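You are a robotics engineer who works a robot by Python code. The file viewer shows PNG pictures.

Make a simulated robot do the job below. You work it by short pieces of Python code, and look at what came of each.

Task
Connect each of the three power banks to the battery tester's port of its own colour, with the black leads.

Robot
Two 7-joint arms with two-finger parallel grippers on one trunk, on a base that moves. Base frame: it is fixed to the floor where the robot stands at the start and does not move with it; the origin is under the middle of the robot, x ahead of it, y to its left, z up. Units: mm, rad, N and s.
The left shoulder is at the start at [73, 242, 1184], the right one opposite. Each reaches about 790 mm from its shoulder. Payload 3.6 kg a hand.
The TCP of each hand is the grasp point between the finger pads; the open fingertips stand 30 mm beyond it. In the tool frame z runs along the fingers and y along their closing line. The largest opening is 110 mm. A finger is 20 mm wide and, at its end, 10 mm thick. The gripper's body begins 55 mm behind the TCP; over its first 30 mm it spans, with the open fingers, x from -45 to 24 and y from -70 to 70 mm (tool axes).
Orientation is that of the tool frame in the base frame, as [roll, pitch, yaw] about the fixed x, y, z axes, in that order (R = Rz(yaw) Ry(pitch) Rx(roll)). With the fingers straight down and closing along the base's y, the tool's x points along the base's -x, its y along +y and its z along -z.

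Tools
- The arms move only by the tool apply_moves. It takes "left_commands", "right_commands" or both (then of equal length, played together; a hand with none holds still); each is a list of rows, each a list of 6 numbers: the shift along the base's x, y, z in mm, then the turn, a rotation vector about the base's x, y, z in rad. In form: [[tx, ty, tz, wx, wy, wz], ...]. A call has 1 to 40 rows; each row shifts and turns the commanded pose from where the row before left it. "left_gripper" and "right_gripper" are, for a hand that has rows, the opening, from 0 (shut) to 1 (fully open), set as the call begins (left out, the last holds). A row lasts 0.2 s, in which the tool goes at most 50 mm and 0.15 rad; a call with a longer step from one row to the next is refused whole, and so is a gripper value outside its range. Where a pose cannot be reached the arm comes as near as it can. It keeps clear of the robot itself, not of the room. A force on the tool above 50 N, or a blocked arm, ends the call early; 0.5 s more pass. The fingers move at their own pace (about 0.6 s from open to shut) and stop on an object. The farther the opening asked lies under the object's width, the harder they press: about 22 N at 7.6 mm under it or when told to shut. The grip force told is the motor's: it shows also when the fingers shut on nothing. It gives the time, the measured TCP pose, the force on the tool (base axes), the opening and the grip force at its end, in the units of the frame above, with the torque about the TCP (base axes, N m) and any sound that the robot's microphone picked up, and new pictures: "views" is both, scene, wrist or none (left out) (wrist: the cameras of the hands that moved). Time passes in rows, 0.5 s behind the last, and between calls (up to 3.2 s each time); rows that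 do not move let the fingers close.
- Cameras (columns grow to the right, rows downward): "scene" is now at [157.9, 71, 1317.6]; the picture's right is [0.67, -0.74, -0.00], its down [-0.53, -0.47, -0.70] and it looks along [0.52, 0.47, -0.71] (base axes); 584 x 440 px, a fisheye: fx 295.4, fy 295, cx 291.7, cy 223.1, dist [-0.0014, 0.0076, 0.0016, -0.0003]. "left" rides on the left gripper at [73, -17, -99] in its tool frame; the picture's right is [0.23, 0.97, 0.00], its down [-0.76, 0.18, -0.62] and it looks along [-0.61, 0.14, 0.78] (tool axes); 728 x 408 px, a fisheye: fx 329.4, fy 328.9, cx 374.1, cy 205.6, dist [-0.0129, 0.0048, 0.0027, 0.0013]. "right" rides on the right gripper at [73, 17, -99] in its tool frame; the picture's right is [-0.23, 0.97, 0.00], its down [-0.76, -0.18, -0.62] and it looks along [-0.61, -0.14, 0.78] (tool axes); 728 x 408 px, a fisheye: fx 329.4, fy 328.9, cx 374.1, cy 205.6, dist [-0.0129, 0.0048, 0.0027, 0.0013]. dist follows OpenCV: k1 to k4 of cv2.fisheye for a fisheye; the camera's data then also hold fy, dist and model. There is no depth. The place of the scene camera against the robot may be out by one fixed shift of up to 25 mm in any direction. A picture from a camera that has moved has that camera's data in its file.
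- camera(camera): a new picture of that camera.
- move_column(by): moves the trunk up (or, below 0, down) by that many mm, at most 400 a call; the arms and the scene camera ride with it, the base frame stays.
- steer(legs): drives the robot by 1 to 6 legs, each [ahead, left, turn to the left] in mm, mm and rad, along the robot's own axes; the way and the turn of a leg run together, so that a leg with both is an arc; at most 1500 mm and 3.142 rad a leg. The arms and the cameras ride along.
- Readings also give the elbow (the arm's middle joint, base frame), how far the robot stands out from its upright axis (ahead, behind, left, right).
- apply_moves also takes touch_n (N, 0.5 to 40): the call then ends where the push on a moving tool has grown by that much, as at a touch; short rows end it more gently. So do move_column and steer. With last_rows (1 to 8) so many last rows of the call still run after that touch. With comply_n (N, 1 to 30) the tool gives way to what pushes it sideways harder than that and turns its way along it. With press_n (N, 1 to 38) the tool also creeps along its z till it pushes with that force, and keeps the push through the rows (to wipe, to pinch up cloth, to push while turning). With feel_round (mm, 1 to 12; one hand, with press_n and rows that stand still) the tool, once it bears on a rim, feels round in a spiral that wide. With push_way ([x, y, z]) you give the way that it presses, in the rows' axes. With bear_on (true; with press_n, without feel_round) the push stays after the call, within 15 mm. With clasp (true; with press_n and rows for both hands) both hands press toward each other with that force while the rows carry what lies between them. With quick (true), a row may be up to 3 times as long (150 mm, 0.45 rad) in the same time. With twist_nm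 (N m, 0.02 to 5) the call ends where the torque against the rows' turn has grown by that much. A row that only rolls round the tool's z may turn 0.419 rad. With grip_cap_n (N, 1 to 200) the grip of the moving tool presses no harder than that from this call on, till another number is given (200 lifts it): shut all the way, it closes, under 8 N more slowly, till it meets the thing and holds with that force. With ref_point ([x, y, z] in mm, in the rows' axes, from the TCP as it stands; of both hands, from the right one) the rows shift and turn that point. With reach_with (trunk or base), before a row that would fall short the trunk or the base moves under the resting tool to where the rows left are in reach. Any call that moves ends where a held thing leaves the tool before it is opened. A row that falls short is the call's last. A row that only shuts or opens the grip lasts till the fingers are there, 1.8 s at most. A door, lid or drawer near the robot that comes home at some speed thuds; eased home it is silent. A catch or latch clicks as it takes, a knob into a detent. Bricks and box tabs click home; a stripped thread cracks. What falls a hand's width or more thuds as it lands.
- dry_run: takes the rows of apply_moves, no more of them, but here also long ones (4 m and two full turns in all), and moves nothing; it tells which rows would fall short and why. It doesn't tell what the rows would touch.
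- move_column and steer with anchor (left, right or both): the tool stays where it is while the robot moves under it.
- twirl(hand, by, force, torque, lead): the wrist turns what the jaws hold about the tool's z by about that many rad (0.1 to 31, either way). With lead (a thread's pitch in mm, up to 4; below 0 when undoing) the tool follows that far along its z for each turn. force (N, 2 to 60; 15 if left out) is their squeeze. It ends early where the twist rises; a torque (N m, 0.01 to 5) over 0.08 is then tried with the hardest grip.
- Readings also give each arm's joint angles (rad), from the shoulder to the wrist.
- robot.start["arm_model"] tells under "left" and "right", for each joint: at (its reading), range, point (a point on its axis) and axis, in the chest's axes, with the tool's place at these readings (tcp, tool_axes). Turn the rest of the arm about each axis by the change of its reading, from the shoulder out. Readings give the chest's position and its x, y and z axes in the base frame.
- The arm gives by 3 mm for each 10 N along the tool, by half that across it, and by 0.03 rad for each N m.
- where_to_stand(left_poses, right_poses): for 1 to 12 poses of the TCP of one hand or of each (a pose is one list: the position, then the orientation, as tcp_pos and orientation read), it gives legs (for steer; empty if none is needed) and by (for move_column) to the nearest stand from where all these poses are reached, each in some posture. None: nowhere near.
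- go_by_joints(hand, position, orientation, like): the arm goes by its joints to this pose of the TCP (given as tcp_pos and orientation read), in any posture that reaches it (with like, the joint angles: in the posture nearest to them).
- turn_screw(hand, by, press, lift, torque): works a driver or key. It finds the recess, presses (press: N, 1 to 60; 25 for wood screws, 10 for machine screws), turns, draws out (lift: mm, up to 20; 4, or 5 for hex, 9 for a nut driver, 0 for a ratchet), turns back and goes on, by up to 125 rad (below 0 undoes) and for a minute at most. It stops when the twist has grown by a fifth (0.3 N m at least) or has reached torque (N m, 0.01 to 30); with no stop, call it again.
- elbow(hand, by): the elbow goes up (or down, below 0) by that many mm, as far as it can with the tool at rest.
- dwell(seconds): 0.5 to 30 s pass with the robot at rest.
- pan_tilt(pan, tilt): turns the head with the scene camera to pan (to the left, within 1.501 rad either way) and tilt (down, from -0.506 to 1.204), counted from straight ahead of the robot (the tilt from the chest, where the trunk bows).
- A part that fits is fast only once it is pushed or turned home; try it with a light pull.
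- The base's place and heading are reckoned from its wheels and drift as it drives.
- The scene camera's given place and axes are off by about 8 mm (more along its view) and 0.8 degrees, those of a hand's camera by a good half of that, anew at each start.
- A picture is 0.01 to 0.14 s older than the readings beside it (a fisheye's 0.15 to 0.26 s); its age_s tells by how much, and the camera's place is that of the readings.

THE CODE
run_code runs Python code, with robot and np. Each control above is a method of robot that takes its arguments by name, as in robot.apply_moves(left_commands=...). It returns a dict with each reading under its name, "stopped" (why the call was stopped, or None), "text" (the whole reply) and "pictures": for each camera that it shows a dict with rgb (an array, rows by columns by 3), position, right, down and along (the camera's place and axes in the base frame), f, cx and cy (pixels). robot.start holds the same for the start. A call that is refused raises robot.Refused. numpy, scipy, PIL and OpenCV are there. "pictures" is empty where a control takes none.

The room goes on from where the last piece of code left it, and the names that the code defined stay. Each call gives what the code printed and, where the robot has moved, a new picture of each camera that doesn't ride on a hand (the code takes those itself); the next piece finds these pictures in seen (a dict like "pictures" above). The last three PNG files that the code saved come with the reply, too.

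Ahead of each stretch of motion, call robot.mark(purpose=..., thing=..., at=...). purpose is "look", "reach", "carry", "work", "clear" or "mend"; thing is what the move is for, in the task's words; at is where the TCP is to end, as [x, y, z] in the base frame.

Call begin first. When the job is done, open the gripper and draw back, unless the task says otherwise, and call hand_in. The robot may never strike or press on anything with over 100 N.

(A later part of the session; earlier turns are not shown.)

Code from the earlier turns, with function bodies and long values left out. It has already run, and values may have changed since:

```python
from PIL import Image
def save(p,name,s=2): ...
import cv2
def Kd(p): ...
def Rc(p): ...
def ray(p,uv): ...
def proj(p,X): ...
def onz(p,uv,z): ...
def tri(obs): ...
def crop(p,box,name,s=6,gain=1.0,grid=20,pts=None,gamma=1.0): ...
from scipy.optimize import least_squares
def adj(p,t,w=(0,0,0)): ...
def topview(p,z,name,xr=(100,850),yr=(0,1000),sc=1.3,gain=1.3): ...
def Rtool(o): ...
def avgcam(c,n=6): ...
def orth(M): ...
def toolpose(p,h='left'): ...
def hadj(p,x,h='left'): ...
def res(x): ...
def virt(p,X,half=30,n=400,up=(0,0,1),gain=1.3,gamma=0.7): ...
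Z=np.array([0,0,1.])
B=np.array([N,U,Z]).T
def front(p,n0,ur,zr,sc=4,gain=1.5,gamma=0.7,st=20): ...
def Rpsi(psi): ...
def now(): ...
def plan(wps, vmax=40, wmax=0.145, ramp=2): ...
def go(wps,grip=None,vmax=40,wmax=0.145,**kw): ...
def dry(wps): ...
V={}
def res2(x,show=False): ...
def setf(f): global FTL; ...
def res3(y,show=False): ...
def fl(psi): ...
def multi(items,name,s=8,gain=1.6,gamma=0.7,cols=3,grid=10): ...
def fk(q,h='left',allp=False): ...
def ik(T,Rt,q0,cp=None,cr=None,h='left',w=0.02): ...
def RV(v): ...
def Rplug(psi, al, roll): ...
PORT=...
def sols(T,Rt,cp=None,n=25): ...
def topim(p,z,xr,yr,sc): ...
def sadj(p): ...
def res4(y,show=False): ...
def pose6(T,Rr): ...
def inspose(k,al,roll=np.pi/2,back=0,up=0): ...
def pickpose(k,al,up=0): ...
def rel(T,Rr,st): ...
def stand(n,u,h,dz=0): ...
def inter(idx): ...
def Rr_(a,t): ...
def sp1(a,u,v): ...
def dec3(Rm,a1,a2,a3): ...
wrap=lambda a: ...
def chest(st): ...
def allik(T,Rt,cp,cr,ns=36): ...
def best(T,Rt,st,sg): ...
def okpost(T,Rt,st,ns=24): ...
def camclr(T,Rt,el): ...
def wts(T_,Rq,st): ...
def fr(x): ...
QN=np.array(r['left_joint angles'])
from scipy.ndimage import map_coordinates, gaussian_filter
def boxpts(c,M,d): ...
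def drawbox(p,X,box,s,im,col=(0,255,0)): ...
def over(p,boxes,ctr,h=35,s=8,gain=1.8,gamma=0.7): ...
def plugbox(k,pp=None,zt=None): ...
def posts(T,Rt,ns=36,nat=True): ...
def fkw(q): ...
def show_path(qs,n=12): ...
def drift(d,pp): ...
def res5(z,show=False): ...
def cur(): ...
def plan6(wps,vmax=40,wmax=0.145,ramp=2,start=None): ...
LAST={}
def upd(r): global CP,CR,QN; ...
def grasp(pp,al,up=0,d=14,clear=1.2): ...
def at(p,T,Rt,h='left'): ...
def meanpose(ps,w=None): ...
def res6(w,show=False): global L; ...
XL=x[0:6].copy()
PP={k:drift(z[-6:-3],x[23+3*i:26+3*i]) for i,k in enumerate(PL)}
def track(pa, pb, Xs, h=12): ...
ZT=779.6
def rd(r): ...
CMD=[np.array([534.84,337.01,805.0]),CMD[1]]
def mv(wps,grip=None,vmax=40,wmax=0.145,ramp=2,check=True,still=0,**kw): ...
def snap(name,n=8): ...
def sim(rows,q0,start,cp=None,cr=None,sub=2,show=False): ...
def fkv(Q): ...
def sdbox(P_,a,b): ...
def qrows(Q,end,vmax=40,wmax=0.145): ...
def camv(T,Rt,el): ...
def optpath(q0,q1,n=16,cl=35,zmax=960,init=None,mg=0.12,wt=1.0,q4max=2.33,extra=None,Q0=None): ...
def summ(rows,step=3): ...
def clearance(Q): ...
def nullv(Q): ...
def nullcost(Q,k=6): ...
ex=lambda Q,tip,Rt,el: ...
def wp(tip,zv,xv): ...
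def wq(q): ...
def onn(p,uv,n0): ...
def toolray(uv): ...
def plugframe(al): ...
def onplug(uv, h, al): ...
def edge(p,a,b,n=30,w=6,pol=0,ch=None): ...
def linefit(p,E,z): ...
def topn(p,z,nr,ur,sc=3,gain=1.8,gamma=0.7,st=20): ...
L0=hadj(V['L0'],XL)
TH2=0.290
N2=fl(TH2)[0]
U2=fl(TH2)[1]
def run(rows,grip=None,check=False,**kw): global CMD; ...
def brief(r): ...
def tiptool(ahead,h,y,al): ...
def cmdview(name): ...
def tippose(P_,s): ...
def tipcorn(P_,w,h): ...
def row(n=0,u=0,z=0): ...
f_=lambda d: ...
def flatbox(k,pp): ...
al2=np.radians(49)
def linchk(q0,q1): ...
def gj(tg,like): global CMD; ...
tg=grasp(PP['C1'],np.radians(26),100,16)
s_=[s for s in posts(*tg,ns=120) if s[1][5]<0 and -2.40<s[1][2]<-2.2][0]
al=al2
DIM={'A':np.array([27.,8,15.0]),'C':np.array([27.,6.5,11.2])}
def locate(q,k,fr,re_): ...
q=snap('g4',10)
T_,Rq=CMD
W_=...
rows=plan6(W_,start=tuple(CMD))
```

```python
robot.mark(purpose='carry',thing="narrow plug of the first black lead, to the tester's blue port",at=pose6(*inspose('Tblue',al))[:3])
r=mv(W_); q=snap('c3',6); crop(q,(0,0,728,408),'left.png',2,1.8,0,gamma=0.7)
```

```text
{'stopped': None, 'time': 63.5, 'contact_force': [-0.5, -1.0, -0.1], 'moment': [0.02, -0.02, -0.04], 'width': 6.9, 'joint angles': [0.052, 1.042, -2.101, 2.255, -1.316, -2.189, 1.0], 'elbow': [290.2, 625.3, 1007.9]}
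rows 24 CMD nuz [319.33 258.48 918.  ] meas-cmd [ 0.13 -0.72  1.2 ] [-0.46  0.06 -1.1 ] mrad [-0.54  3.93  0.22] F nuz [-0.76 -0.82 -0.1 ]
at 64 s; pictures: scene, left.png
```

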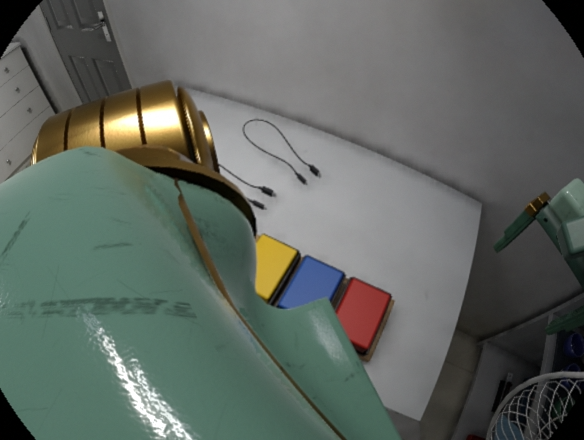

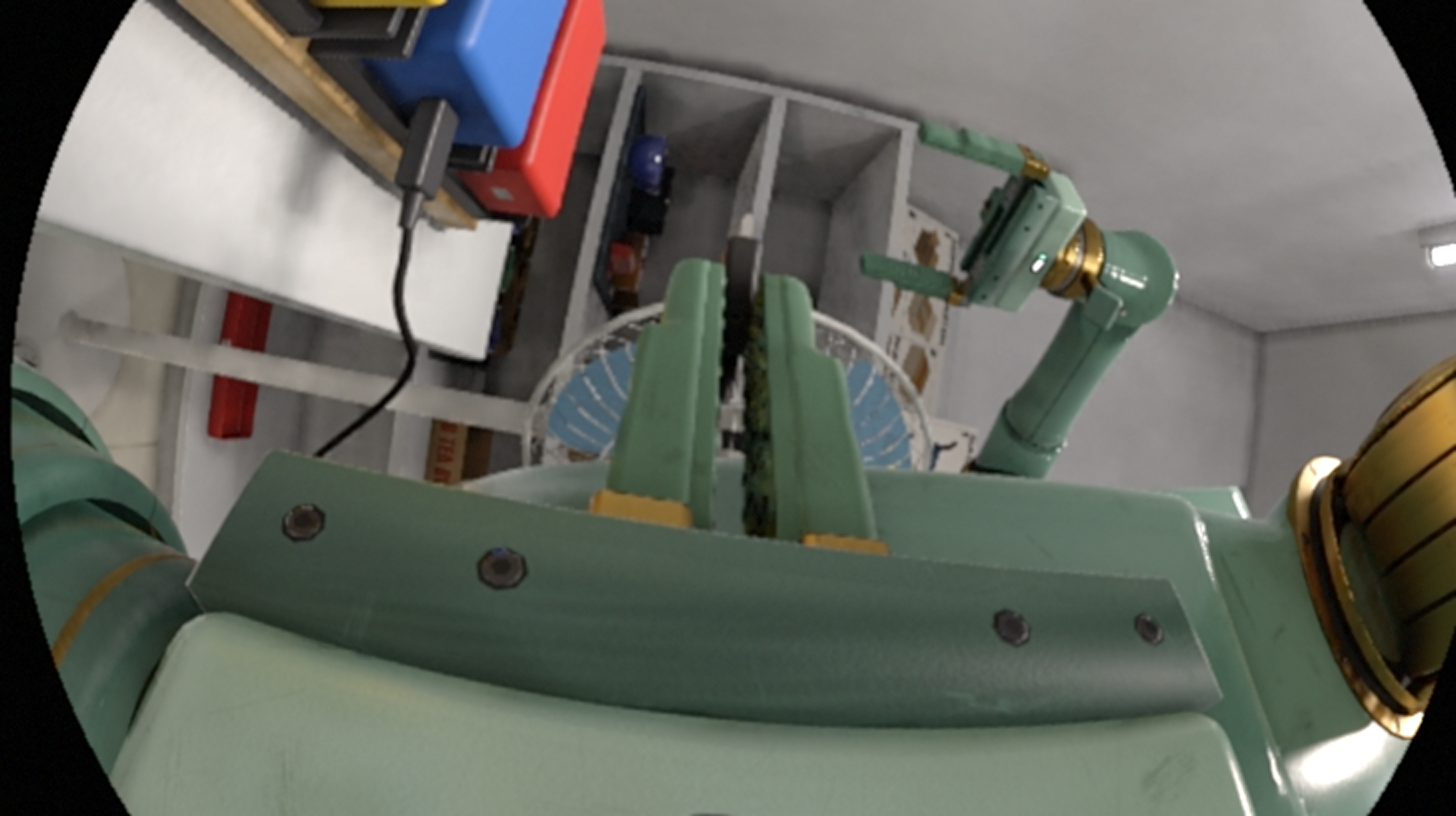

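```python
TIP=tiptool(23.8,-2.75,0.1,al); RI=Rplug(TH2,al,np.pi/2)
Pp=B@np.array([381.5,394,830.])
W_=[(tippose(Pp,-28)[0]-45*U2+45*Z,RI),tippose(Pp,-16)]
rows=plan6(W_,start=tuple(CMD),vmax=32); summ(rows,2)
r=mv(W_,vmax=32); q=snap('q1',12); crop(q,(0,0,728,408),'left.png',2,1.8,0,gamma=0.7)
crop(q,(335,55,415,135),'a.png',11,2.2,10,proj(q,Pp),gamma=0.8)
```

```text
1 [ 0.01  1.04 -2.08  2.23 -1.3  -2.24  1.05] tip [336. 245. 916.] el [ 447.  524. 1008.] z [ 0.64 -0.77 -0.  ] x [0.77 0.64 0.  ] env 49 6 cam 72
3 [-0.2   1.04 -1.93  2.08 -1.17 -2.48  1.32] tip [329. 297. 901.] el [ 420.  544. 1017.] z [ 0.72 -0.7  -0.  ] x [0.7  0.72 0.  ] env 56 1 cam 70
5 [-0.44  1.05 -1.67  1.88 -1.01 -2.65  1.69] tip [331. 353. 873.] el [ 394.  563. 1034.] z [ 0.76 -0.65 -0.  ] x [0.65 0.76 0.  ] env 15 1 cam 80
7 [-0.55  1.02 -1.51  1.68 -0.93 -2.68  1.93] tip [340. 390. 838.] el [ 379.  568. 1038.] z [ 0.76 -0.65 -0.  ] x [0.65 0.76 0.  ] env 2 1 cam 92
8 [-0.56  1.01 -1.48  1.64 -0.92 -2.68  1.97] tip [342. 396. 830.] el [ 375.  568. 1036.] z [ 0.76 -0.65 -0.  ] x [0.65 0.76 0.  ] env 0 1 cam 95
max ik err 0.0 min arm clearance 20.0 | every row is in reach
{'stopped': None, 'time': 65.7, 'contact_force': [0.2, 0.0, 0.8], 'moment': [0.03, 0.0, -0.03], 'width': 6.9, 'joint angles': [-0.649, 1.002, -1.36, 1.637, -1.045, -2.574, 1.901], 'elbow': [195.2, 655.2, 1044.4]}
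rows 8 CMD nuz [318.84 415.81 829.9 ] meas-cmd [ 0.54 -0.55  0.14] [ 0.34  1.96 -0.8 ] mrad [ 3.59 -0.7  -0.88] F nuz [ 0.19 -0.06  0.8 ]
at 66 s; pictures: scene, left.png, a.png
```

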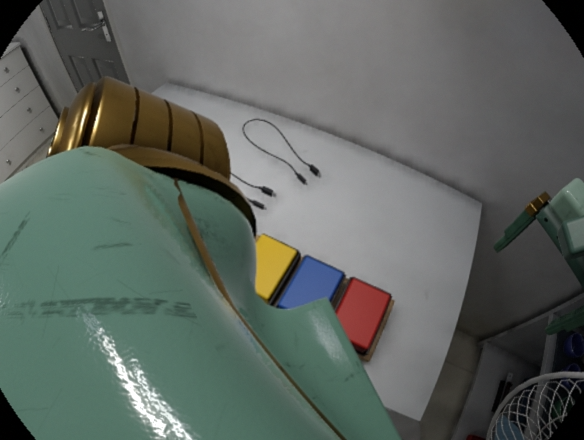

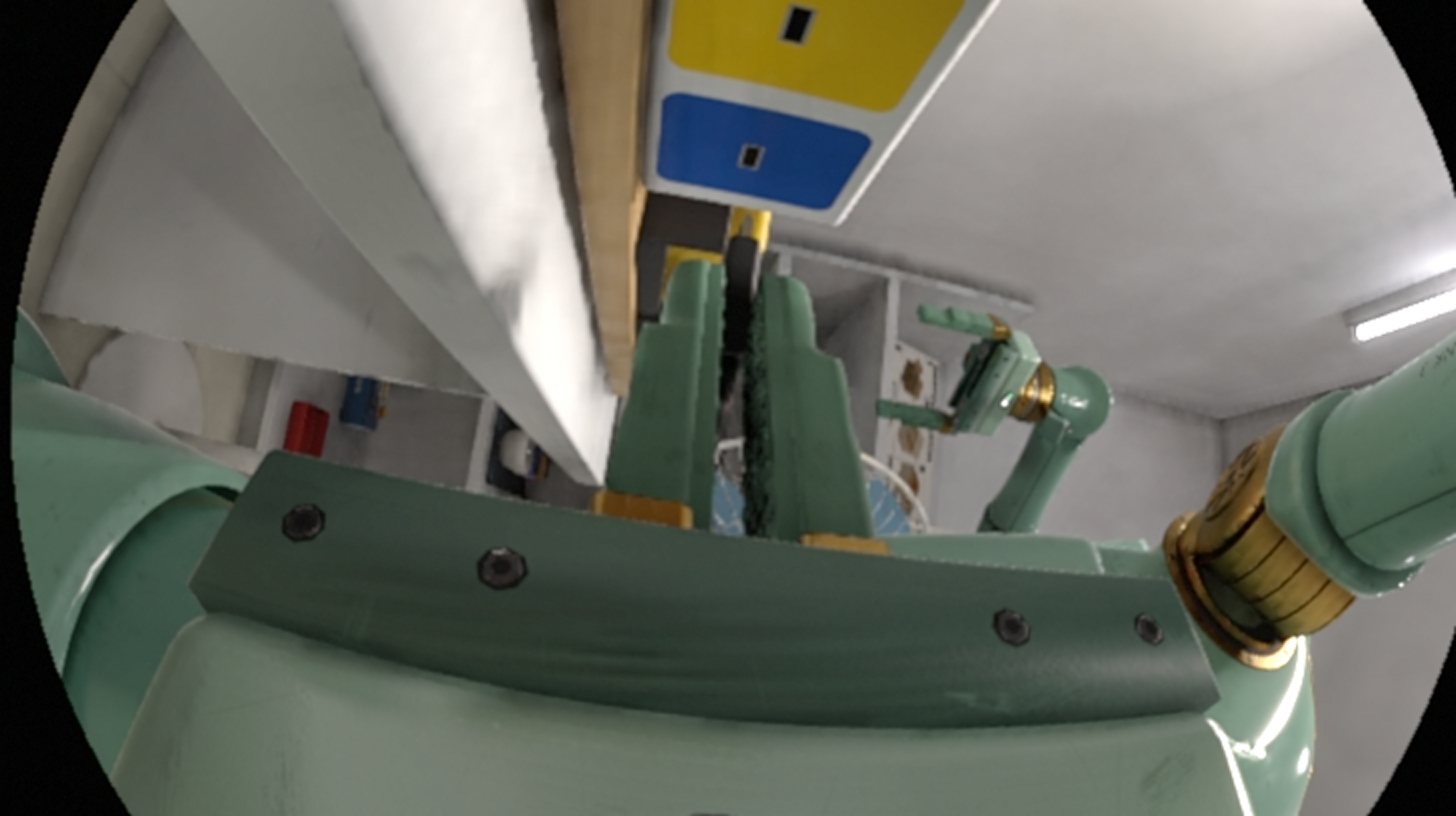

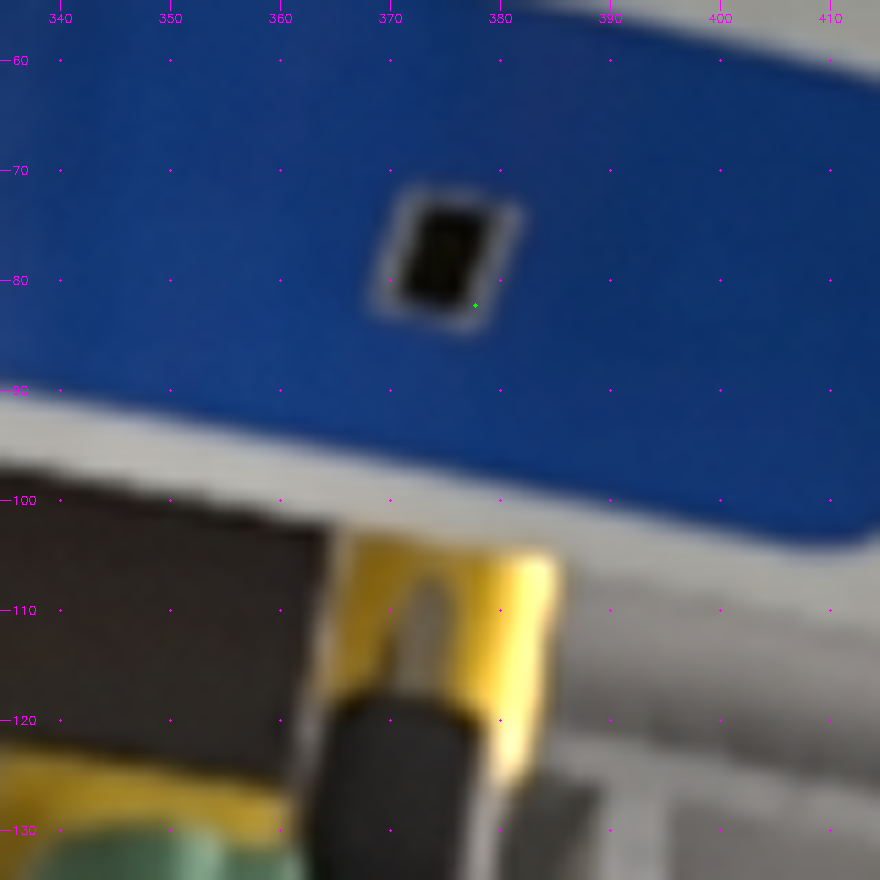

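```python
def slot(q,n0,u0,z0,w=4.7,h=1.8):
    g=np.asarray(q['rgb']).astype(float).sum(2); c=np.array([u0,z0],float)
    for it in range(8):
        uu,zz=np.meshgrid(np.linspace(-w,w,61)+c[0],np.linspace(-h,h,31)+c[1])
        uv=proj(q,np.c_[np.full(uu.size,n0),uu.ravel(),zz.ravel()]@B.T); v=map_coordinates(g,[uv[:,1],uv[:,0]],order=3)
        wt=np.clip(np.percentile(v,5)+45-v,0,35); c=np.array([(wt*uu.ravel()).sum(),(wt*zz.ravel()).sum()])/wt.sum()
    return c
g=np.asarray(L0['rgb']).mean(2); us=np.arange(365,525,0.1)
prof=np.mean([map_coordinates(g,proj(L0,np.c_[np.full(us.size,n_),us,np.full(us.size,861.)]@B.T).T[::-1],order=3) for n_ in range(435,446)],0)
e=[us[(np.abs(us-u)<3)][prof[np.abs(us-u)<3].argmin()] for u in (375.5,416.5,425,466,474.5,516)]; print(np.array(e),(e[4]+e[5]-e[0]-e[1])/4)
for n0 in (381,382,383,384,385):
    a=onn(q,(375.1,78.1),n0); b=onn(q,(398.7,12),n0-0.5); a=slot(q,n0,*a[1:]); b=slot(q,n0-.5,*b[1:]); print(n0,a,b,b-a)
Image.fromarray(front(q,383,(355,465),(775,870),9,1.8,0.7,10)).save('a.png')
print(onplug((373.8,106.3),0.4,al))
```

```text
[376.7 415.8 426.3 465.7 476.1 515.6] 49.80000000001132
381 [398.07 827.88] [446.89 827.6 ] [48.82 -0.28]
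382 [396.56 828.02] [445.91 827.73] [49.35 -0.28]
383 [395.05 828.15] [444.94 827.87] [49.89 -0.28]
384 [393.53 828.29] [443.96 828.01] [50.43 -0.29]
385 [392.02 828.43] [442.99 828.14] [50.96 -0.29]
[23.71 -0.1 ]
at 66 s; pictures: a.png
```

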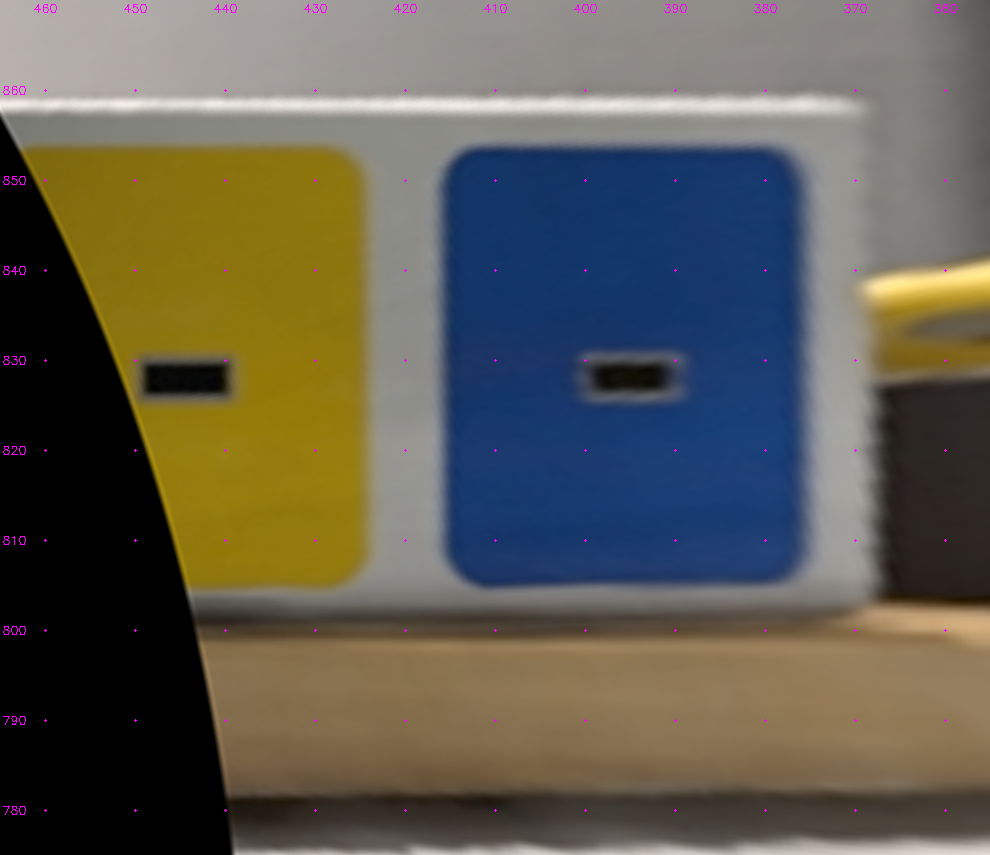

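```python
PORT['Tblue']=(383.1,394.9,828.15); PORT['Tyel']=(382.6,444.85,828.0); PORT['Tred']=(382.1,494.85,828.0)
TIP=tiptool(23.7,-2.75,-0.15,al); Pp=B@np.array(PORT['Tblue'])
MASK=np.ones((408,728),'uint8'); cv2.fillPoly(MASK,[np.array([(366,94),(382,94),(388,128),(415,135),(445,275),(728,300),(728,408),(0,408),(0,200),(290,235),(330,122),(356,122)])],0); MASK[:4]=0
def align(ref,p,Xn,sig=(2.5,1.0)):
    # translation of the hand that makes picture p match picture ref on the points Xn (n,u,z)
    X=Xn@B.T; T,Rt=toolpose(p); qr=hadj(ref,XL); d=np.zeros(3)
    for s_ in sig:
        ur=proj(qr,X); uc=proj(hadj(at(p,T+d,Rt),XL),X)
        ok=(map_coordinates(MASK,ur.T[::-1],order=0)>0)&(map_coordinates(cv2.erode(MASK,np.ones((7,7),'uint8')),uc.T[::-1],order=0)>0)
        gr=[gaussian_filter(np.log(np.asarray(ref['rgb'])[...,c]+12.),s_) for c in range(3)]; gc=[gaussian_filter(np.log(np.asarray(p['rgb'])[...,c]+12.),s_) for c in range(3)]
        vr=[map_coordinates(g,ur[ok].T[::-1],order=1) for g in gr]; Y=(Xn[ok]-Xn[ok].mean(0))/30
        def f(d):
            uc=proj(hadj(at(p,T+d,Rt),XL),X[ok]); o=[]
            for a,g in zip(vr,gc):
                b=map_coordinates(g,uc.T[::-1],order=1); A=np.c_[b,np.ones(len(b)),Y[:,1:],Y[:,1:]**2]; o.append(a-A@np.linalg.lstsq(A,a,rcond=None)[0])
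            return np.concatenate(o)
        s=least_squares(lambda v:f(v-10),d+10,diff_step=2e-3,loss='soft_l1',f_scale=0.1); d=s.x-10
    print('align d nuz',d@B,'rms',np.sqrt(np.mean(s.fun**2)).round(3),ok.sum()); return T+d,Rt
def facegrid(P0,ur,zr,st=0.7):
    uu,zz=np.meshgrid(np.arange(*ur,st),np.arange(*zr,st)); return np.c_[P0[0]-0.01*(uu.ravel()-P0[1]),uu.ravel(),zz.ravel()]
def offset(T,Rt,Pp):
    d=Pp-(T+Rt@TIP); o=np.array([d@N2,d@U2,d[2]]); print('slot - tip (n,u,z)',o); return o
REFT=V['q1']
robot.mark(purpose='work',thing="narrow plug of the first black lead, into the tester's blue port",at=list(map(float,tippose(Pp,7)[0])))
o=offset(*toolpose(V['q1']),Pp)
r=run([row(3,o[1]*.5,o[2]*.5),row(6,o[1]*.5,o[2]*.5),row(o[0]-13)])
q=snap('q2',12); Tt,Rt=align(REFT,V['q2'],facegrid(PORT['Tblue'],(372,462),(803,857))); o=offset(Tt,Rt,Pp)
crop(q,(335,65,415,145),'a.png',11,2.2,10,proj(hadj(at(V['q2'],Tt,Rt),XL),tipcorn(Tt+Rt@TIP+o[0]*N2,8.3,2.5)),gamma=0.8)
```

```text
slot - tip (n,u,z) [17.54  0.62 -1.44]
{'stopped': None, 'time': 66.8, 'contact_force': [-0.2, 1.0, -1.5], 'moment': [0.01, -0.01, 0.02], 'width': 6.9, 'joint angles': [-0.632, 1.031, -1.354, 1.656, -1.044, -2.55, 1.897], 'elbow': [202.6, 656.5, 1048.1]}
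rows 3 CMD nuz [332.37 416.56 828.46] meas-cmd [-1.08 -1.23  1.45] [0.63 0.77 0.04] mrad [ 3.06 -0.34 -3.12] F nuz [ 0.08  1.02 -1.5 ]
align d nuz [-0.2  -0.45 -0.16] rms 0.036 7811
slot - tip (n,u,z) [ 4.5   0.86 -0.27]
at 67 s; pictures: scene, a.png
```

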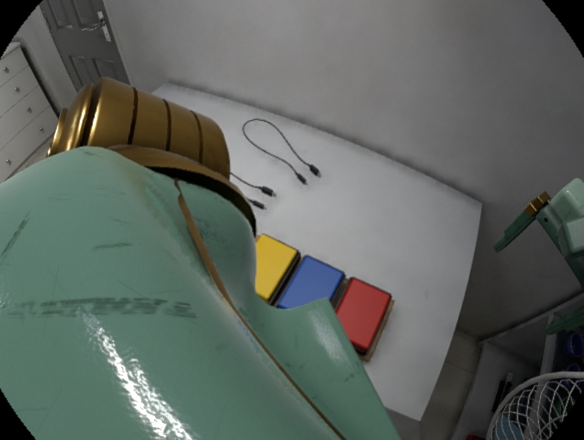

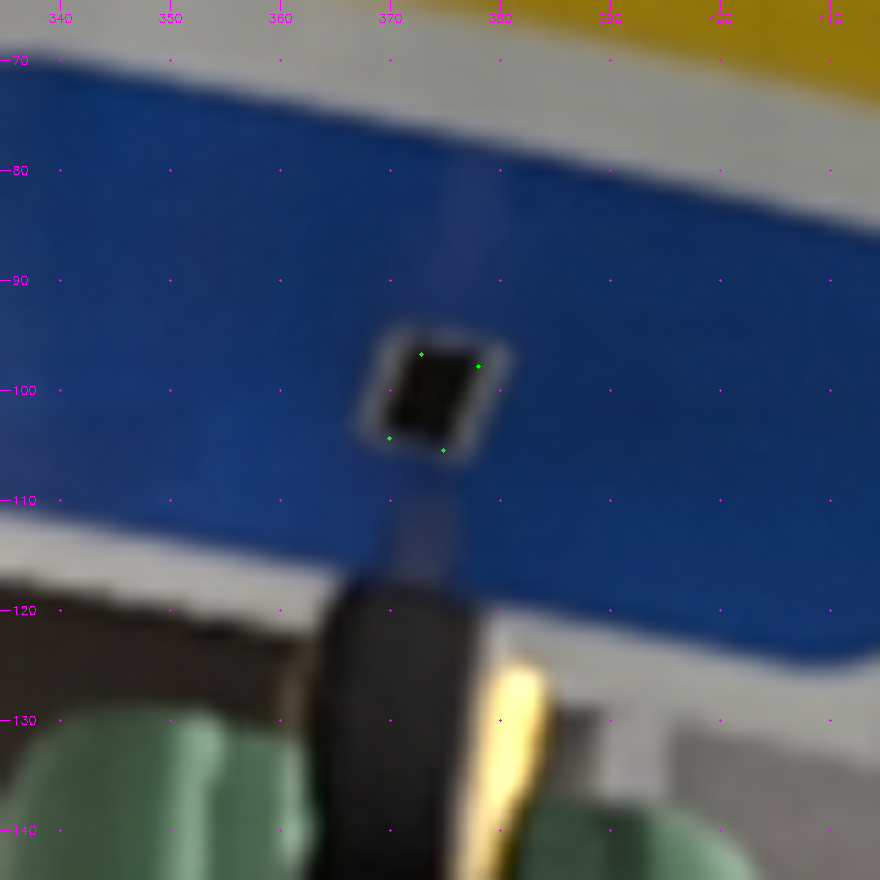

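```python
r=run([row(2,0.45,-0.27),row(1.5)]+[row(1)]*9,touch_n=6)
q=snap('q3',12); Tt,Rt=align(REFT,V['q3'],facegrid(PORT['Tblue'],(400,462),(803,857))); o=offset(Tt,Rt,Pp)
crop(q,(345,80,405,140),'a.png',14,2.8,10,gamma=0.8)
```

```text
{'stopped': "stopped in row 9 (left hand): the force on the tool changed by as much as was asked; the commanded pose now lies on the row's line, as far along as the tool got", 'time': 69.2, 'contact_force': [-0.9, -0.1, 0.3], 'moment': [-0.03, -0.04, 0.01], 'width': 6.9, 'joint angles': [-0.628, 1.045, -1.347, 1.662, -1.044, -2.538, 1.897], 'elbow': [207.4, 654.3, 1052.2]}
rows 11 CMD nuz [339.06 417.08 828.19] meas-cmd [-1.55 -1.73  0.76] [0.76 0.47 0.51] mrad [ 2.22 -1.96 -2.98] F nuz [-0.89  0.15  0.3 ]
align d nuz [ 0.2  -0.33 -0.43] rms 0.049 5326
slot - tip (n,u,z) [-2.54  0.45  0.28]
at 71 s; pictures: scene, a.png
```

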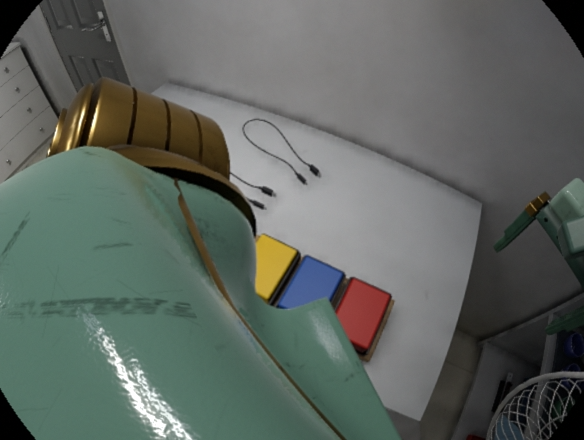

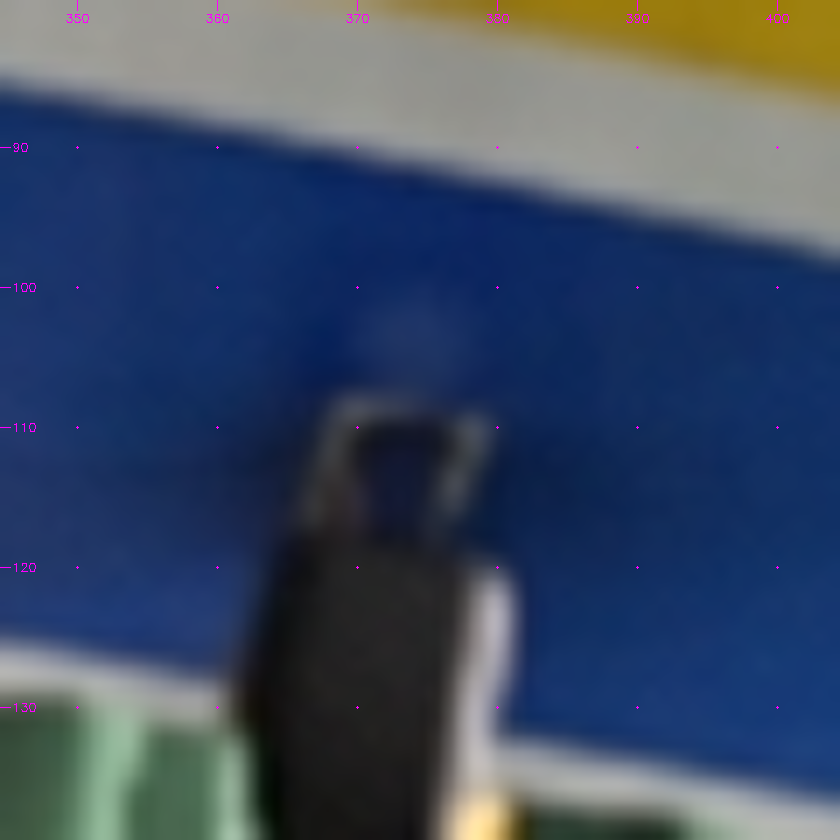

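```python
r=run([row(1.5,-0.1,0.1),row(1.5,-0.2)]+[row(1.5)]*2+[row(1.2,-0.3)]*4,touch_n=20)
q=snap('q4',8); Tt,Rt=align(REFT,at(V['q4'],*meanpose([cur(),rd(r)])),facegrid(PORT['Tblue'],(400,462),(803,857))); o=offset(Tt,Rt,Pp)
crop(q,(345,90,405,150),'a.png',12,2.8,10,gamma=0.8)
```

```text
{'stopped': None, 'time': 73.3, 'contact_force': [-11.7, -3.0, -0.7], 'moment': [0.05, 0.04, -0.26], 'width': 6.9, 'joint angles': [-0.618, 1.063, -1.351, 1.67, -1.051, -2.52, 1.894], 'elbow': [209.8, 659.2, 1050.3]}
{'heard': 'snap'}
rows 8 CMD nuz [349.88 415.68 828.29] meas-cmd [-5.73 -0.48  1.07] [-4.75  0.76 -0.69] mrad [ 4.69  1.5  -8.98] F nuz [-12.07   0.35  -0.7 ]
align d nuz [-1.32  1.1  -0.39] rms 0.063 5118
slot - tip (n,u,z) [-6.57  0.44  0.39]
at 73 s; pictures: scene, a.png
```

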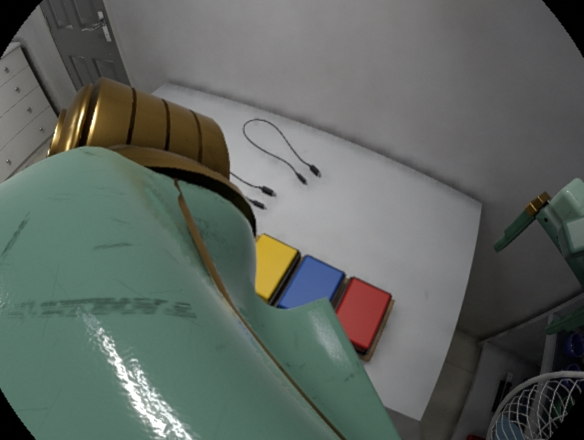

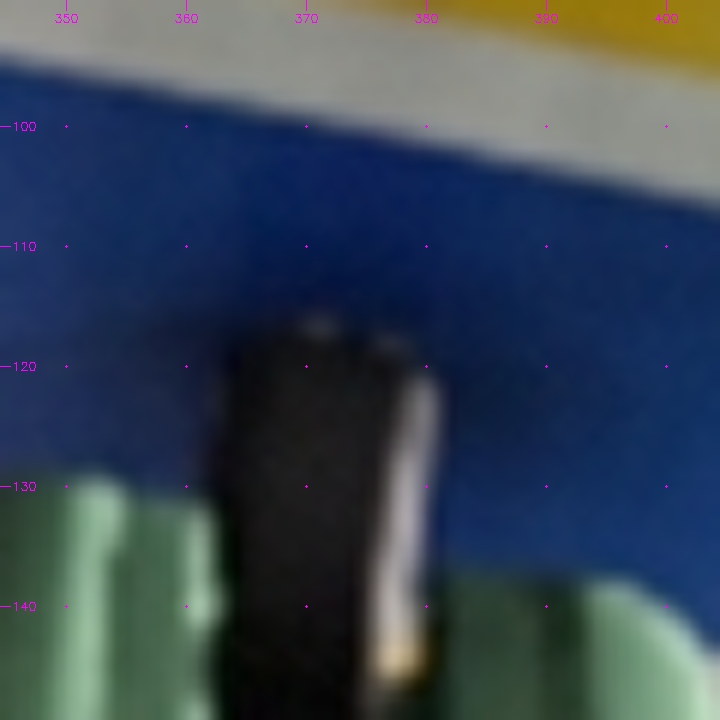

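```python
r=run([row(-4,0.8),row(-2.7,0.5),row(-1.6,0.2),row(),row()])
q=snap('q5',8); Tt,Rt=align(REFT,at(V['q5'],*meanpose([cur(),rd(r)])),facegrid(PORT['Tblue'],(400,462),(803,857))); o=offset(Tt,Rt,Pp)
crop(q,(345,90,405,150),'a.png',12,2.8,10,gamma=0.8)
PORT['Bblue']=(388.5,204.5,824.6); PORT['Byel']=(387.6,294.5,824.6); PORT['Bred']=(389.4,113.5,824.6)
def lst(nm,tg,ns=36,mg=0.1,nat=True):
    for s_ in posts(*tg,ns=ns,nat=nat):
        if s_[0]>mg and s_[3]>60: print(nm,round(s_[0],2),s_[1],s_[2].round(),round(s_[3]),clearance(s_[1][None])[0][0,3:].round())
lst('C2',grasp(PP['C2'],al2,0,16)); lst('A2',grasp(PP['A2'],np.radians(55),0,16)); lst('Tyel',inspose('Tyel',al2)); lst('Tred',inspose('Tred',al2)); lst('C3',grasp(PP['C3'],al2,0,16)); lst('A3',grasp(PP['A3'],np.radians(55),0,16)); lst('Bred',inspose('Bred',np.radians(55)))
```

```text
.44 -2.1   2.05 -2.43] [338. 518. 961.] 115 [ 40.  40.  24. 133.  59.  80.  47.  36.  51.]
A2 0.47 [-0.33  0.49  0.98  1.44 -2.34  2.23 -2.53] [341. 496. 941.] 114 [ 40.  40.  24. 133.  59.  80.  27.  24.  46.]
Tyel 0.25 [-0.79  1.04 -1.17  1.52 -1.   -2.61  2.13] [ 367.  585. 1066.] 105 [ 58.   3.  46.   4.  45.  72. 152.  94.  90.]
Tyel 0.18 [-0.97  0.98 -0.88  1.52 -1.27 -2.39  2.03] [ 341.  594. 1082.] 109 [ 58.   3.  46.   4.  45.  72. 173. 109.  97.]
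Tyel 0.12 [-1.03 -0.17  0.78  1.52 -1.01  1.81 -1.37] [  82.  441. 1045.] 115 [ 58.   3.  46.   4.  45.  72. 287. 195. 138.]
Tyel 0.15 [-0.94 -0.25  0.93  1.52 -1.18  1.9  -1.3 ] [  80.  415. 1025.] 115 [ 58.   3.  46.   4.  45.  72. 278. 189. 135.]
Tred 0.16 [-1.    0.95 -0.86  1.33 -1.09 -2.59  2.34] [ 331.  594. 1083.] 111 [ 66.   3.  47.   4.  45.  72. 175. 125.  99.]
Tred 0.15 [-1.   -0.07  0.85  1.33 -1.05  1.97 -1.42] [ 103.  465. 1037.] 115 [ 66.   3.  47.   4.  45.  72. 265. 184. 132.]
Tred 0.24 [-0.91 -0.13  1.    1.33 -1.22  2.05 -1.36] [ 102.  445. 1018.] 115 [ 66.   3.  47.   4.  45.  72. 256. 178. 130.]
Tred 0.22 [-0.82 -0.18  1.16  1.33 -1.4   2.14 -1.33] [106. 425. 997.] 115 [ 66.   3.  47.   4.  45.  72. 243. 171. 126.]
Tred 0.19 [-0.72 -0.22  1.32  1.33 -1.59  2.26 -1.31] [114. 407. 977.] 115 [ 66.   3.  47.   4.  45.  72. 227. 161. 122.]
C3 0.17 [-0.13  1.16  0.02  1.12  2.69 -1.76  1.66] [ 491.  529. 1055.] 113 [ 49.  49.  34. 100.  71.  42. 134. 144. 120.]
C3 0.27 [-0.11  1.07  0.16  1.12  2.59 -1.88  1.76] [ 482.  523. 1034.] 113 [ 49.  49.  34. 100.  71.  42. 113. 133. 123.]
C3 0.35 [-0.08  0.98  0.28  1.12  2.51 -2.01  1.86] [ 475.  513. 1014.] 112 [ 49.  49.  34. 100.  71.  42.  93. 124. 124.]
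C3 0.41 [-0.03  0.9   0.39  1.12  2.45 -2.15  1.96] [470. 501. 995.] 111 [ 49.  49.  34. 100.  71.  42.  74. 116. 126.]
C3 0.45 [ 0.03  0.82  0.49  1.12  2.41 -2.31  2.07] [468. 485. 977.] 109 [ 49.  49.  34. 101.  71.  42.  56. 110. 122.]
C3 0.37 [ 0.09  0.74  0.6   1.12  2.39 -2.49  2.19] [468. 467. 962.] 107 [ 49.  49.  34. 101.  71.  42.  41. 105. 118.]
C3 0.15 [ 0.17  0.67  0.7   1.12  2.42 -2.71  2.35] [470. 447. 950.] 103 [ 49.  49.  34. 101.  71.  42.  29. 103. 115.]
C3 0.31 [ 1.42  0.56  2.25  1.12 -0.65 -2.35  0.9 ] [ 623.  301. 1089.] 61 [ 49.  49.  34. 101.  71.  42. 169. 120.  88.]
C3 0.21 [ 1.5   0.62  2.36  1.12 -0.9  -2.19  0.8 ] [ 628.  314. 1108.] 68 [ 49.  49.  34. 101.  71.  42. 164. 118.  86.]
C3 0.1 [ 1.57  0.68  2.46  1.12 -1.13 -2.04  0.73] [ 630.  330. 1126.] 75 [ 49.  49.  34. 101.  71.  42. 162. 116.  86.]
C3 0.17 [ 1.42  1.42 -2.26  1.12 -0.57  1.42 -2.84] [ 556.  504. 1145.] 112 [ 49.  49.  34. 100.  71.  42. 232. 153. 104.]
C3 0.25 [ 0.77  1.45 -1.47  1.12 -0.76  1.45 -2.75] [ 542.  516. 1131.] 113 [ 49.  49.  34. 100.  71.  42. 215. 161. 108.]
C3 0.33 [ 0.2   1.41 -0.75  1.12 -0.95  1.5  -2.67] [ 528.  525. 1114.] 113 [ 48.  48.  34. 100.  71.  42. 196. 168. 111.]
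C3 0.38 [-0.04  1.33 -0.37  1.12 -1.15  1.57 -2.62] [ 515.  530. 1095.] 114 [ 48.  48.  34. 100.  71.  42. 176. 167. 115.]
C3 0.42 [-0.12  1.25 -0.14  1.12 -1.34  1.66 -2.58] [ 502.  531. 1075.] 114 [ 48.  48.  34. 100.  71.  42. 155. 155. 118.]
C3 0.43 [-0.13  1.16  0.02  1.12 -1.54  1.76 -2.57] [ 491.  529. 1055.] 113 [ 48.  48.  34. 100.  71.  42. 134. 144. 120.]
C3 0.42 [-0.11  1.07  0.16  1.12 -1.75  1.88 -2.58] [ 482.  523. 1034.] 113 [ 48.  48.  34. 100.  71.  42. 113. 133. 123.]
C3 0.39 [-0.08  0.98  0.28  1.12 -1.96  2.01 -2.61] [ 475.  513. 1014.] 112 [ 48.  48.  34. 100.  71.  42.  93. 124. 124.]
C3 0.33 [-0.03  0.9   0.39  1.12 -2.18  2.15 -2.67] [470. 501. 995.] 111 [ 48.  48.  34. 100.  71.  42.  74. 116. 126.]
C3 0.24 [ 0.03  0.82  0.49  1.12 -2.43  2.31 -2.77] [468. 485. 977.] 109 [ 48.  48.  34. 100.  71.  42.  56. 110. 122.]
C3 0.31 [1.42 0.56 2.25 1.12 0.74 2.35 2.29] [ 623.  301. 1089.] 61 [ 49.  49.  34. 101.  71.  42. 169. 120.  88.]
C3 0.21 [1.5  0.62 2.36 1.12 0.7  2.19 2.4 ] [ 628.  314. 1108.] 68 [ 49.  49.  34. 101.  71.  42. 164. 118.  86.]
C3 0.1 [1.57 0.68 2.46 1.12 0.65 2.04 2.5 ] [ 630.  330. 1126.] 75 [ 49.  49.  34. 101.  71.  42. 162. 117.  86.]
A3 0.2 [ 1.29  1.17 -2.36  0.71 -2.41 -1.8   1.16] [ 588.  447. 1106.] 100 [ 40.  16.  24.  56.  30.  -3. 204. 115.  62.]
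A3 0.26 [ 1.17  1.21 -2.08  0.71 -2.58 -1.79  1.22] [ 580.  457. 1100.] 102 [ 40.  16.  24.  56.  30.  -3. 195. 119.  64.]
A3 0.12 [ 1.01  1.23 -1.77  0.71 -2.74 -1.79  1.29] [ 573.  465. 1092.] 103 [ 40.  16.  24.  56.  30.  -3. 186. 123.  66.]
A3 0.14 [ 0.36  1.03 -0.18  0.71  2.73 -2.11  1.74] [ 533.  470. 1026.] 105 [ 40.  16.  24.  56.  30.  -3. 111. 142.  76.]
A3 0.24 [ 0.35  0.97 -0.    0.71  2.62 -2.21  1.82] [ 530.  464. 1015.] 104 [ 40.  16.  24.  56.  30.  -3.  99. 143.  77.]
A3 0.26 [ 0.35  0.91  0.15  0.71  2.53 -2.31  1.9 ] [ 527.  456. 1005.] 103 [ 40.  16.  24.  56.  30.  -3.  89. 138.  78.]
A3 0.26 [ 0.37  0.85  0.3   0.71  2.45 -2.43  1.98] [526. 446. 996.] 101 [ 40.  16.  24.  56.  30.  -3.  80. 133.  78.]
A3 0.26 [ 0.41  0.8   0.44  0.71  2.38 -2.56  2.07] [527. 435. 988.] 99 [ 40.  16.  24.  56.  30.  -3.  72. 130.  78.]
A3 0.15 [ 0.45  0.75  0.58  0.71  2.34 -2.71  2.18] [529. 423. 982.] 97 [ 40.  16.  24.  56.  30.  -3.  67. 127.  77.]
A3 0.14 [ 1.19  0.62  2.14  0.71 -0.   -2.72  1.48] [ 604.  336. 1048.] 68 [ 40.  16.  24.  56.  30.  -3. 161. 107.  58.]
A3 0.26 [ 1.25  0.65  2.27  0.71 -0.3  -2.57  1.33] [ 609.  341. 1060.] 69 [ 40.  16.  24.  56.  30.  -3. 173. 105.  57.]
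A3 0.17 [ 1.31  0.69  2.4   0.71 -0.57 -2.44  1.22] [ 612.  347. 1071.] 72 [ 40.  16.  24.  56.  30.  -3. 180. 103.  56.]
A3 0.12 [ 0.68  1.21 -1.13  0.71 -1.08  1.85 -2.88] [ 557.  475. 1073.] 105 [ 40.  16.  24.  56.  30.  -3. 163. 130.  70.]
A3 0.15 [ 0.54  1.18 -0.84  0.71 -1.27  1.9  -2.85] [ 550.  477. 1062.] 106 [ 40.  16.  24.  56.  30.  -3. 150. 134.  72.]
A3 0.17 [ 0.45  1.13 -0.59  0.71 -1.46  1.96 -2.84] [ 544.  477. 1050.] 106 [ 40.  16.  24.  56.  30.  -3. 137. 137.  73.]
A3 0.17 [ 0.39  1.08 -0.37  0.71 -1.66  2.03 -2.84] [ 538.  475. 1038.] 105 [ 40.  16.  24.  56.  30.  -3. 124. 140.  75.]
A3 0.15 [ 0.36  1.03 -0.18  0.71 -1.87  2.11 -2.85] [ 533.  470. 1026.] 105 [ 40.  16.  24.  56.  30.  -3. 111. 142.  76.]
A3 0.12 [ 0.35  0.97 -0.    0.71 -2.08  2.21 -2.89] [ 530.  464. 1015.] 104 [ 40.  16.  24.  56.  30.  -3.  99. 143.  77.]
A3 0.14 [1.19 0.62 2.14 0.71 0.81 2.72 2.29] [ 604.  336. 1048.] 68 [ 40.  16.  24.  56.  30.  -3. 161. 107.  58.]
A3 0.26 [1.25 0.65 2.27 0.71 0.76 2.57 2.4 ] [ 609.  341. 1060.] 69 [ 40.  16.  24.  56.  30.  -3. 173. 105.  57.]
A3 0.17 [1.31 0.69 2.4  0.71 0.7  2.44 2.49] [ 612.  347. 1071.] 72 [ 40.  16.  24.  56.  30.  -3. 180. 103.  56.]
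Bred 0.56 [-0.45  0.51 -1.07  1.95 -1.56 -1.51  0.77] [282. 491. 940.] 106 [64.  3. 42.  4. 46. 77. 62. 89. 84.]
Bred 0.56 [-0.58  0.43 -0.91  1.95 -1.73 -1.35  0.78] [244. 495. 953.] 111 [ 64.   3.  42.   4.  46.  77. 101. 106.  94.]
Bred 0.46 [-0.69  0.33 -0.76  1.95 -1.92 -1.2   0.83] [206. 492. 967.] 114 [ 64.   3.  42.   4.  46.  77. 140. 124. 104.]
Bred 0.37 [-0.79  0.23 -0.63  1.95 -2.13 -1.07  0.91] [170. 482. 981.] 115 [ 64.   3.  42.   4.  46.  77. 179. 142. 113.]
Bred 0.29 [-0.86  0.11 -0.51  1.95 -2.35 -0.96  1.04] [136. 465. 996.] 115 [ 64.   3.  42.   4.  46.  77. 215. 160. 123.]
Bred 0.23 [-0.92 -0.01 -0.4   1.95 -2.6  -0.89  1.21] [ 106.  443. 1011.] 115 [ 64.   3.  42.   4.  46.  77. 249. 176. 131.]
Bred 0.2 [-0.79  0.23 -0.63  1.95  0.44  1.07 -2.8 ] [170. 482. 981.] 115 [ 64.   3.  43.   4.  46.  78. 179. 142. 114.]
Bred 0.29 [-0.86  0.11 -0.51  1.95  0.28  0.96 -2.61] [136. 465. 996.] 115 [ 64.   3.  43.   4.  46.  78. 215. 160. 123.]
Bred 0.23 [-0.92 -0.01 -0.4   1.95  0.08  0.89 -2.4 ] [ 106.  443. 1011.] 115 [ 64.   3.  42.   4.  46.  78. 249. 176. 131.]
Bred 0.18 [-0.97 -0.15 -0.3   1.95 -0.16  0.85 -2.17] [  80.  415. 1024.] 115 [ 64.   3.  42.   4.  46.  78. 278. 190. 138.]
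Bred 0.12 [-1.01 -0.28 -0.2   1.95 -0.42  0.87 -1.96] [  60.  383. 1037.] 115 [ 64.   3.  42.   4.  46.  77. 302. 202. 144.]
at 74 s; pictures: scene, a.png
```

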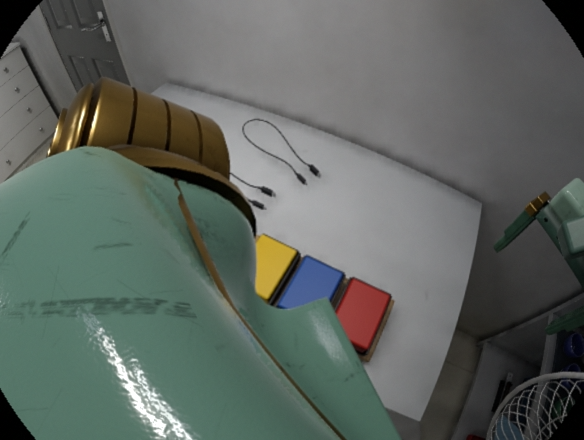

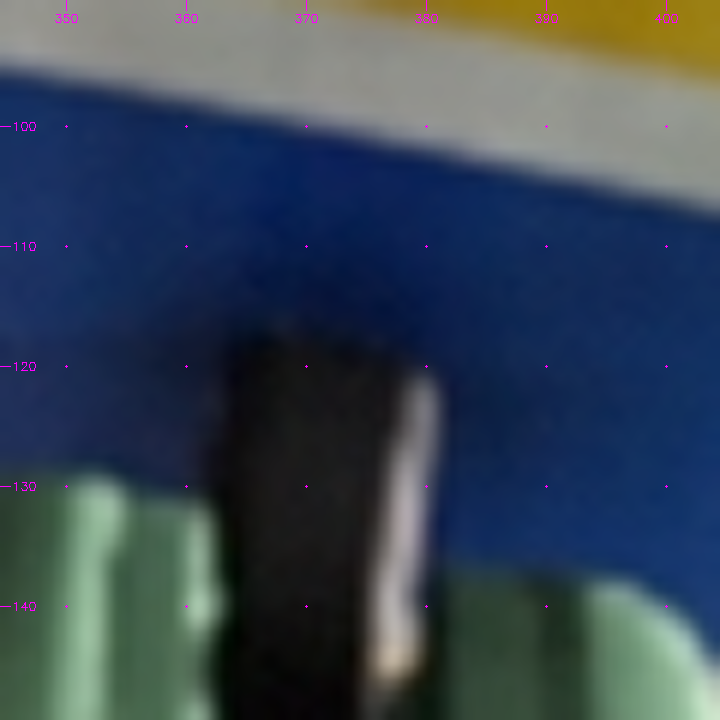

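```python
print(np.array(LAST['r']['left_mean force'])@B,LAST['r'].get('heard'),o)
def lst(nm,tg,ns=24,mg=0.1,nat=True):
    for s_ in posts(*tg,ns=ns,nat=nat):
        if s_[0]>mg and s_[3]>60: print(nm,round(s_[0],2),s_[1],s_[2].round(),round(s_[3]),clearance(s_[1][None])[0][0,3:].min().round())
lst('C2',grasp(PP['C2'],al2,0,16),nat=False); lst('A2',grasp(PP['A2'],np.radians(53),0,16),nat=False)
```

```text
[5.45 1.84 3.25] None [-7.03  0.28  0.39]
C2 0.11 [ 2.06  2.29 -2.46  1.68  2.59 -1.22  1.58] [ 336.  599. 1097.] 115 5.0
C2 0.14 [ 2.24  2.43 -2.4   1.68  2.44 -1.43  1.77] [ 310.  583. 1054.] 115 5.0
C2 0.4 [ 0.53  1.77 -1.76  1.68 -2.46 -0.97  0.53] [ 498.  556. 1212.] 115 5.0
C2 0.74 [-0.36  1.8  -1.07  1.68 -2.12 -1.11  0.36] [ 539.  522. 1216.] 112 5.0
C2 0.26 [-0.89  1.92 -0.75  1.68 -1.81 -1.29  0.26] [ 574.  484. 1209.] 107 5.0
C2 0.25 [-0.91  0.71  0.75  1.68  2.44 -1.43  1.77] [ 310.  583. 1054.] 115 5.0
C2 0.41 [-0.74  0.58  0.83  1.68  2.35 -1.67  1.94] [ 294.  557. 1011.] 115 5.0
C2 0.56 [-0.57  0.46  0.93  1.68  2.3  -1.95  2.1 ] [289. 524. 970.] 115 5.0
C2 0.19 [ 2.78  1.34  2.07  1.68 -2.12 -1.11  0.36] [ 539.  522. 1216.] 112 5.0
C2 0.18 [ 2.25  1.22  2.39  1.68 -1.81 -1.29  0.26] [ 574.  484. 1209.] 107 5.0
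C2 0.13 [ 1.56  0.78  2.43  1.68 -0.93 -2.05  0.4 ] [ 625.  362. 1128.] 69 5.0
C2 0.11 [ 2.06  2.29 -2.46  1.68 -1.23  1.22 -2.24] [ 336.  599. 1097.] 115 5.0
C2 0.11 [ 1.62  1.99 -2.45  1.68 -0.55  0.95 -2.57] [ 411.  598. 1171.] 115 5.0
C2 0.14 [ 2.24  2.43 -2.4   1.68 -1.52  1.43 -2.19] [ 310.  583. 1054.] 115 5.0
C2 0.16 [ 1.24  1.86 -2.28  1.68 -0.18  0.92 -2.84] [ 455.  582. 1197.] 115 5.0
C2 0.1 [-0.36  1.8  -1.07  1.68  0.42  1.11  2.9 ] [ 539.  522. 1216.] 112 5.0
C2 0.26 [-0.89  1.92 -0.75  1.68  0.61  1.29  2.68] [ 574.  484. 1209.] 107 5.0
C2 0.25 [-0.91  0.71  0.75  1.68 -1.52  1.43 -2.19] [ 310.  583. 1054.] 115 5.0
C2 0.41 [-0.74  0.58  0.83  1.68 -1.81  1.67 -2.21] [ 294.  557. 1011.] 115 5.0
C2 0.58 [-0.57  0.46  0.93  1.68 -2.1   1.95 -2.3 ] [289. 524. 970.] 115 5.0
C2 0.1 [2.78 1.34 2.07 1.68 0.42 1.11 2.9 ] [ 539.  522. 1216.] 112 5.0
C2 0.18 [2.25 1.22 2.39 1.68 0.61 1.29 2.68] [ 574.  484. 1209.] 107 5.0
C2 0.13 [1.56 0.78 2.43 1.68 0.84 2.05 2.17] [ 625.  362. 1128.] 69 5.0
A2 0.11 [ 2.39  2.34 -2.46  1.48  2.55 -1.55  1.76] [ 351.  574. 1038.] 115 28.0
A2 0.4 [ 0.55  1.69 -1.72  1.48 -2.46 -1.16  0.71] [ 508.  551. 1188.] 113 28.0
A2 0.56 [-0.6   1.75 -0.78  1.48 -2.14 -1.27  0.56] [ 543.  521. 1195.] 109 28.0
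A2 0.12 [-1.03  1.89 -0.56  1.48 -1.84 -1.42  0.47] [ 574.  485. 1192.] 103 28.0
A2 0.15 [-0.91  0.93  0.6   1.48  2.71 -1.37  1.57] [ 372.  588. 1077.] 115 28.0
A2 0.31 [-0.75  0.8   0.68  1.48  2.55 -1.55  1.76] [ 351.  574. 1038.] 115 28.0
A2 0.42 [-0.6   0.67  0.78  1.48  2.44 -1.77  1.93] [338. 551. 999.] 115 28.0
A2 0.48 [-0.44  0.56  0.89  1.48  2.38 -2.02  2.09] [335. 520. 963.] 115 28.0
A2 0.21 [ 2.55  1.39  2.36  1.48 -2.14 -1.27  0.56] [ 543.  521. 1195.] 109 28.0
A2 0.11 [ 2.39  2.34 -2.46  1.48 -1.5   1.55 -2.3 ] [ 351.  574. 1038.] 115 28.0
A2 0.12 [ 1.49  1.78 -2.45  1.48 -0.25  1.11 -2.83] [ 471.  574. 1172.] 115 28.0
A2 0.12 [-1.03  1.89 -0.56  1.48  0.49  1.42  2.8 ] [ 574.  485. 1192.] 103 28.0
A2 0.25 [-0.91  0.93  0.6   1.48 -1.21  1.37 -2.34] [ 372.  588. 1077.] 115 28.0
A2 0.4 [-0.75  0.8   0.68  1.48 -1.5   1.55 -2.3 ] [ 351.  574. 1038.] 115 28.0
A2 0.56 [-0.6   0.67  0.78  1.48 -1.8   1.77 -2.31] [338. 551. 999.] 115 28.0
A2 0.6 [-0.44  0.56  0.89  1.48 -2.11  2.02 -2.4 ] [335. 520. 963.] 115 28.0
at 74 s; pictures: none, as the robot has not moved
```

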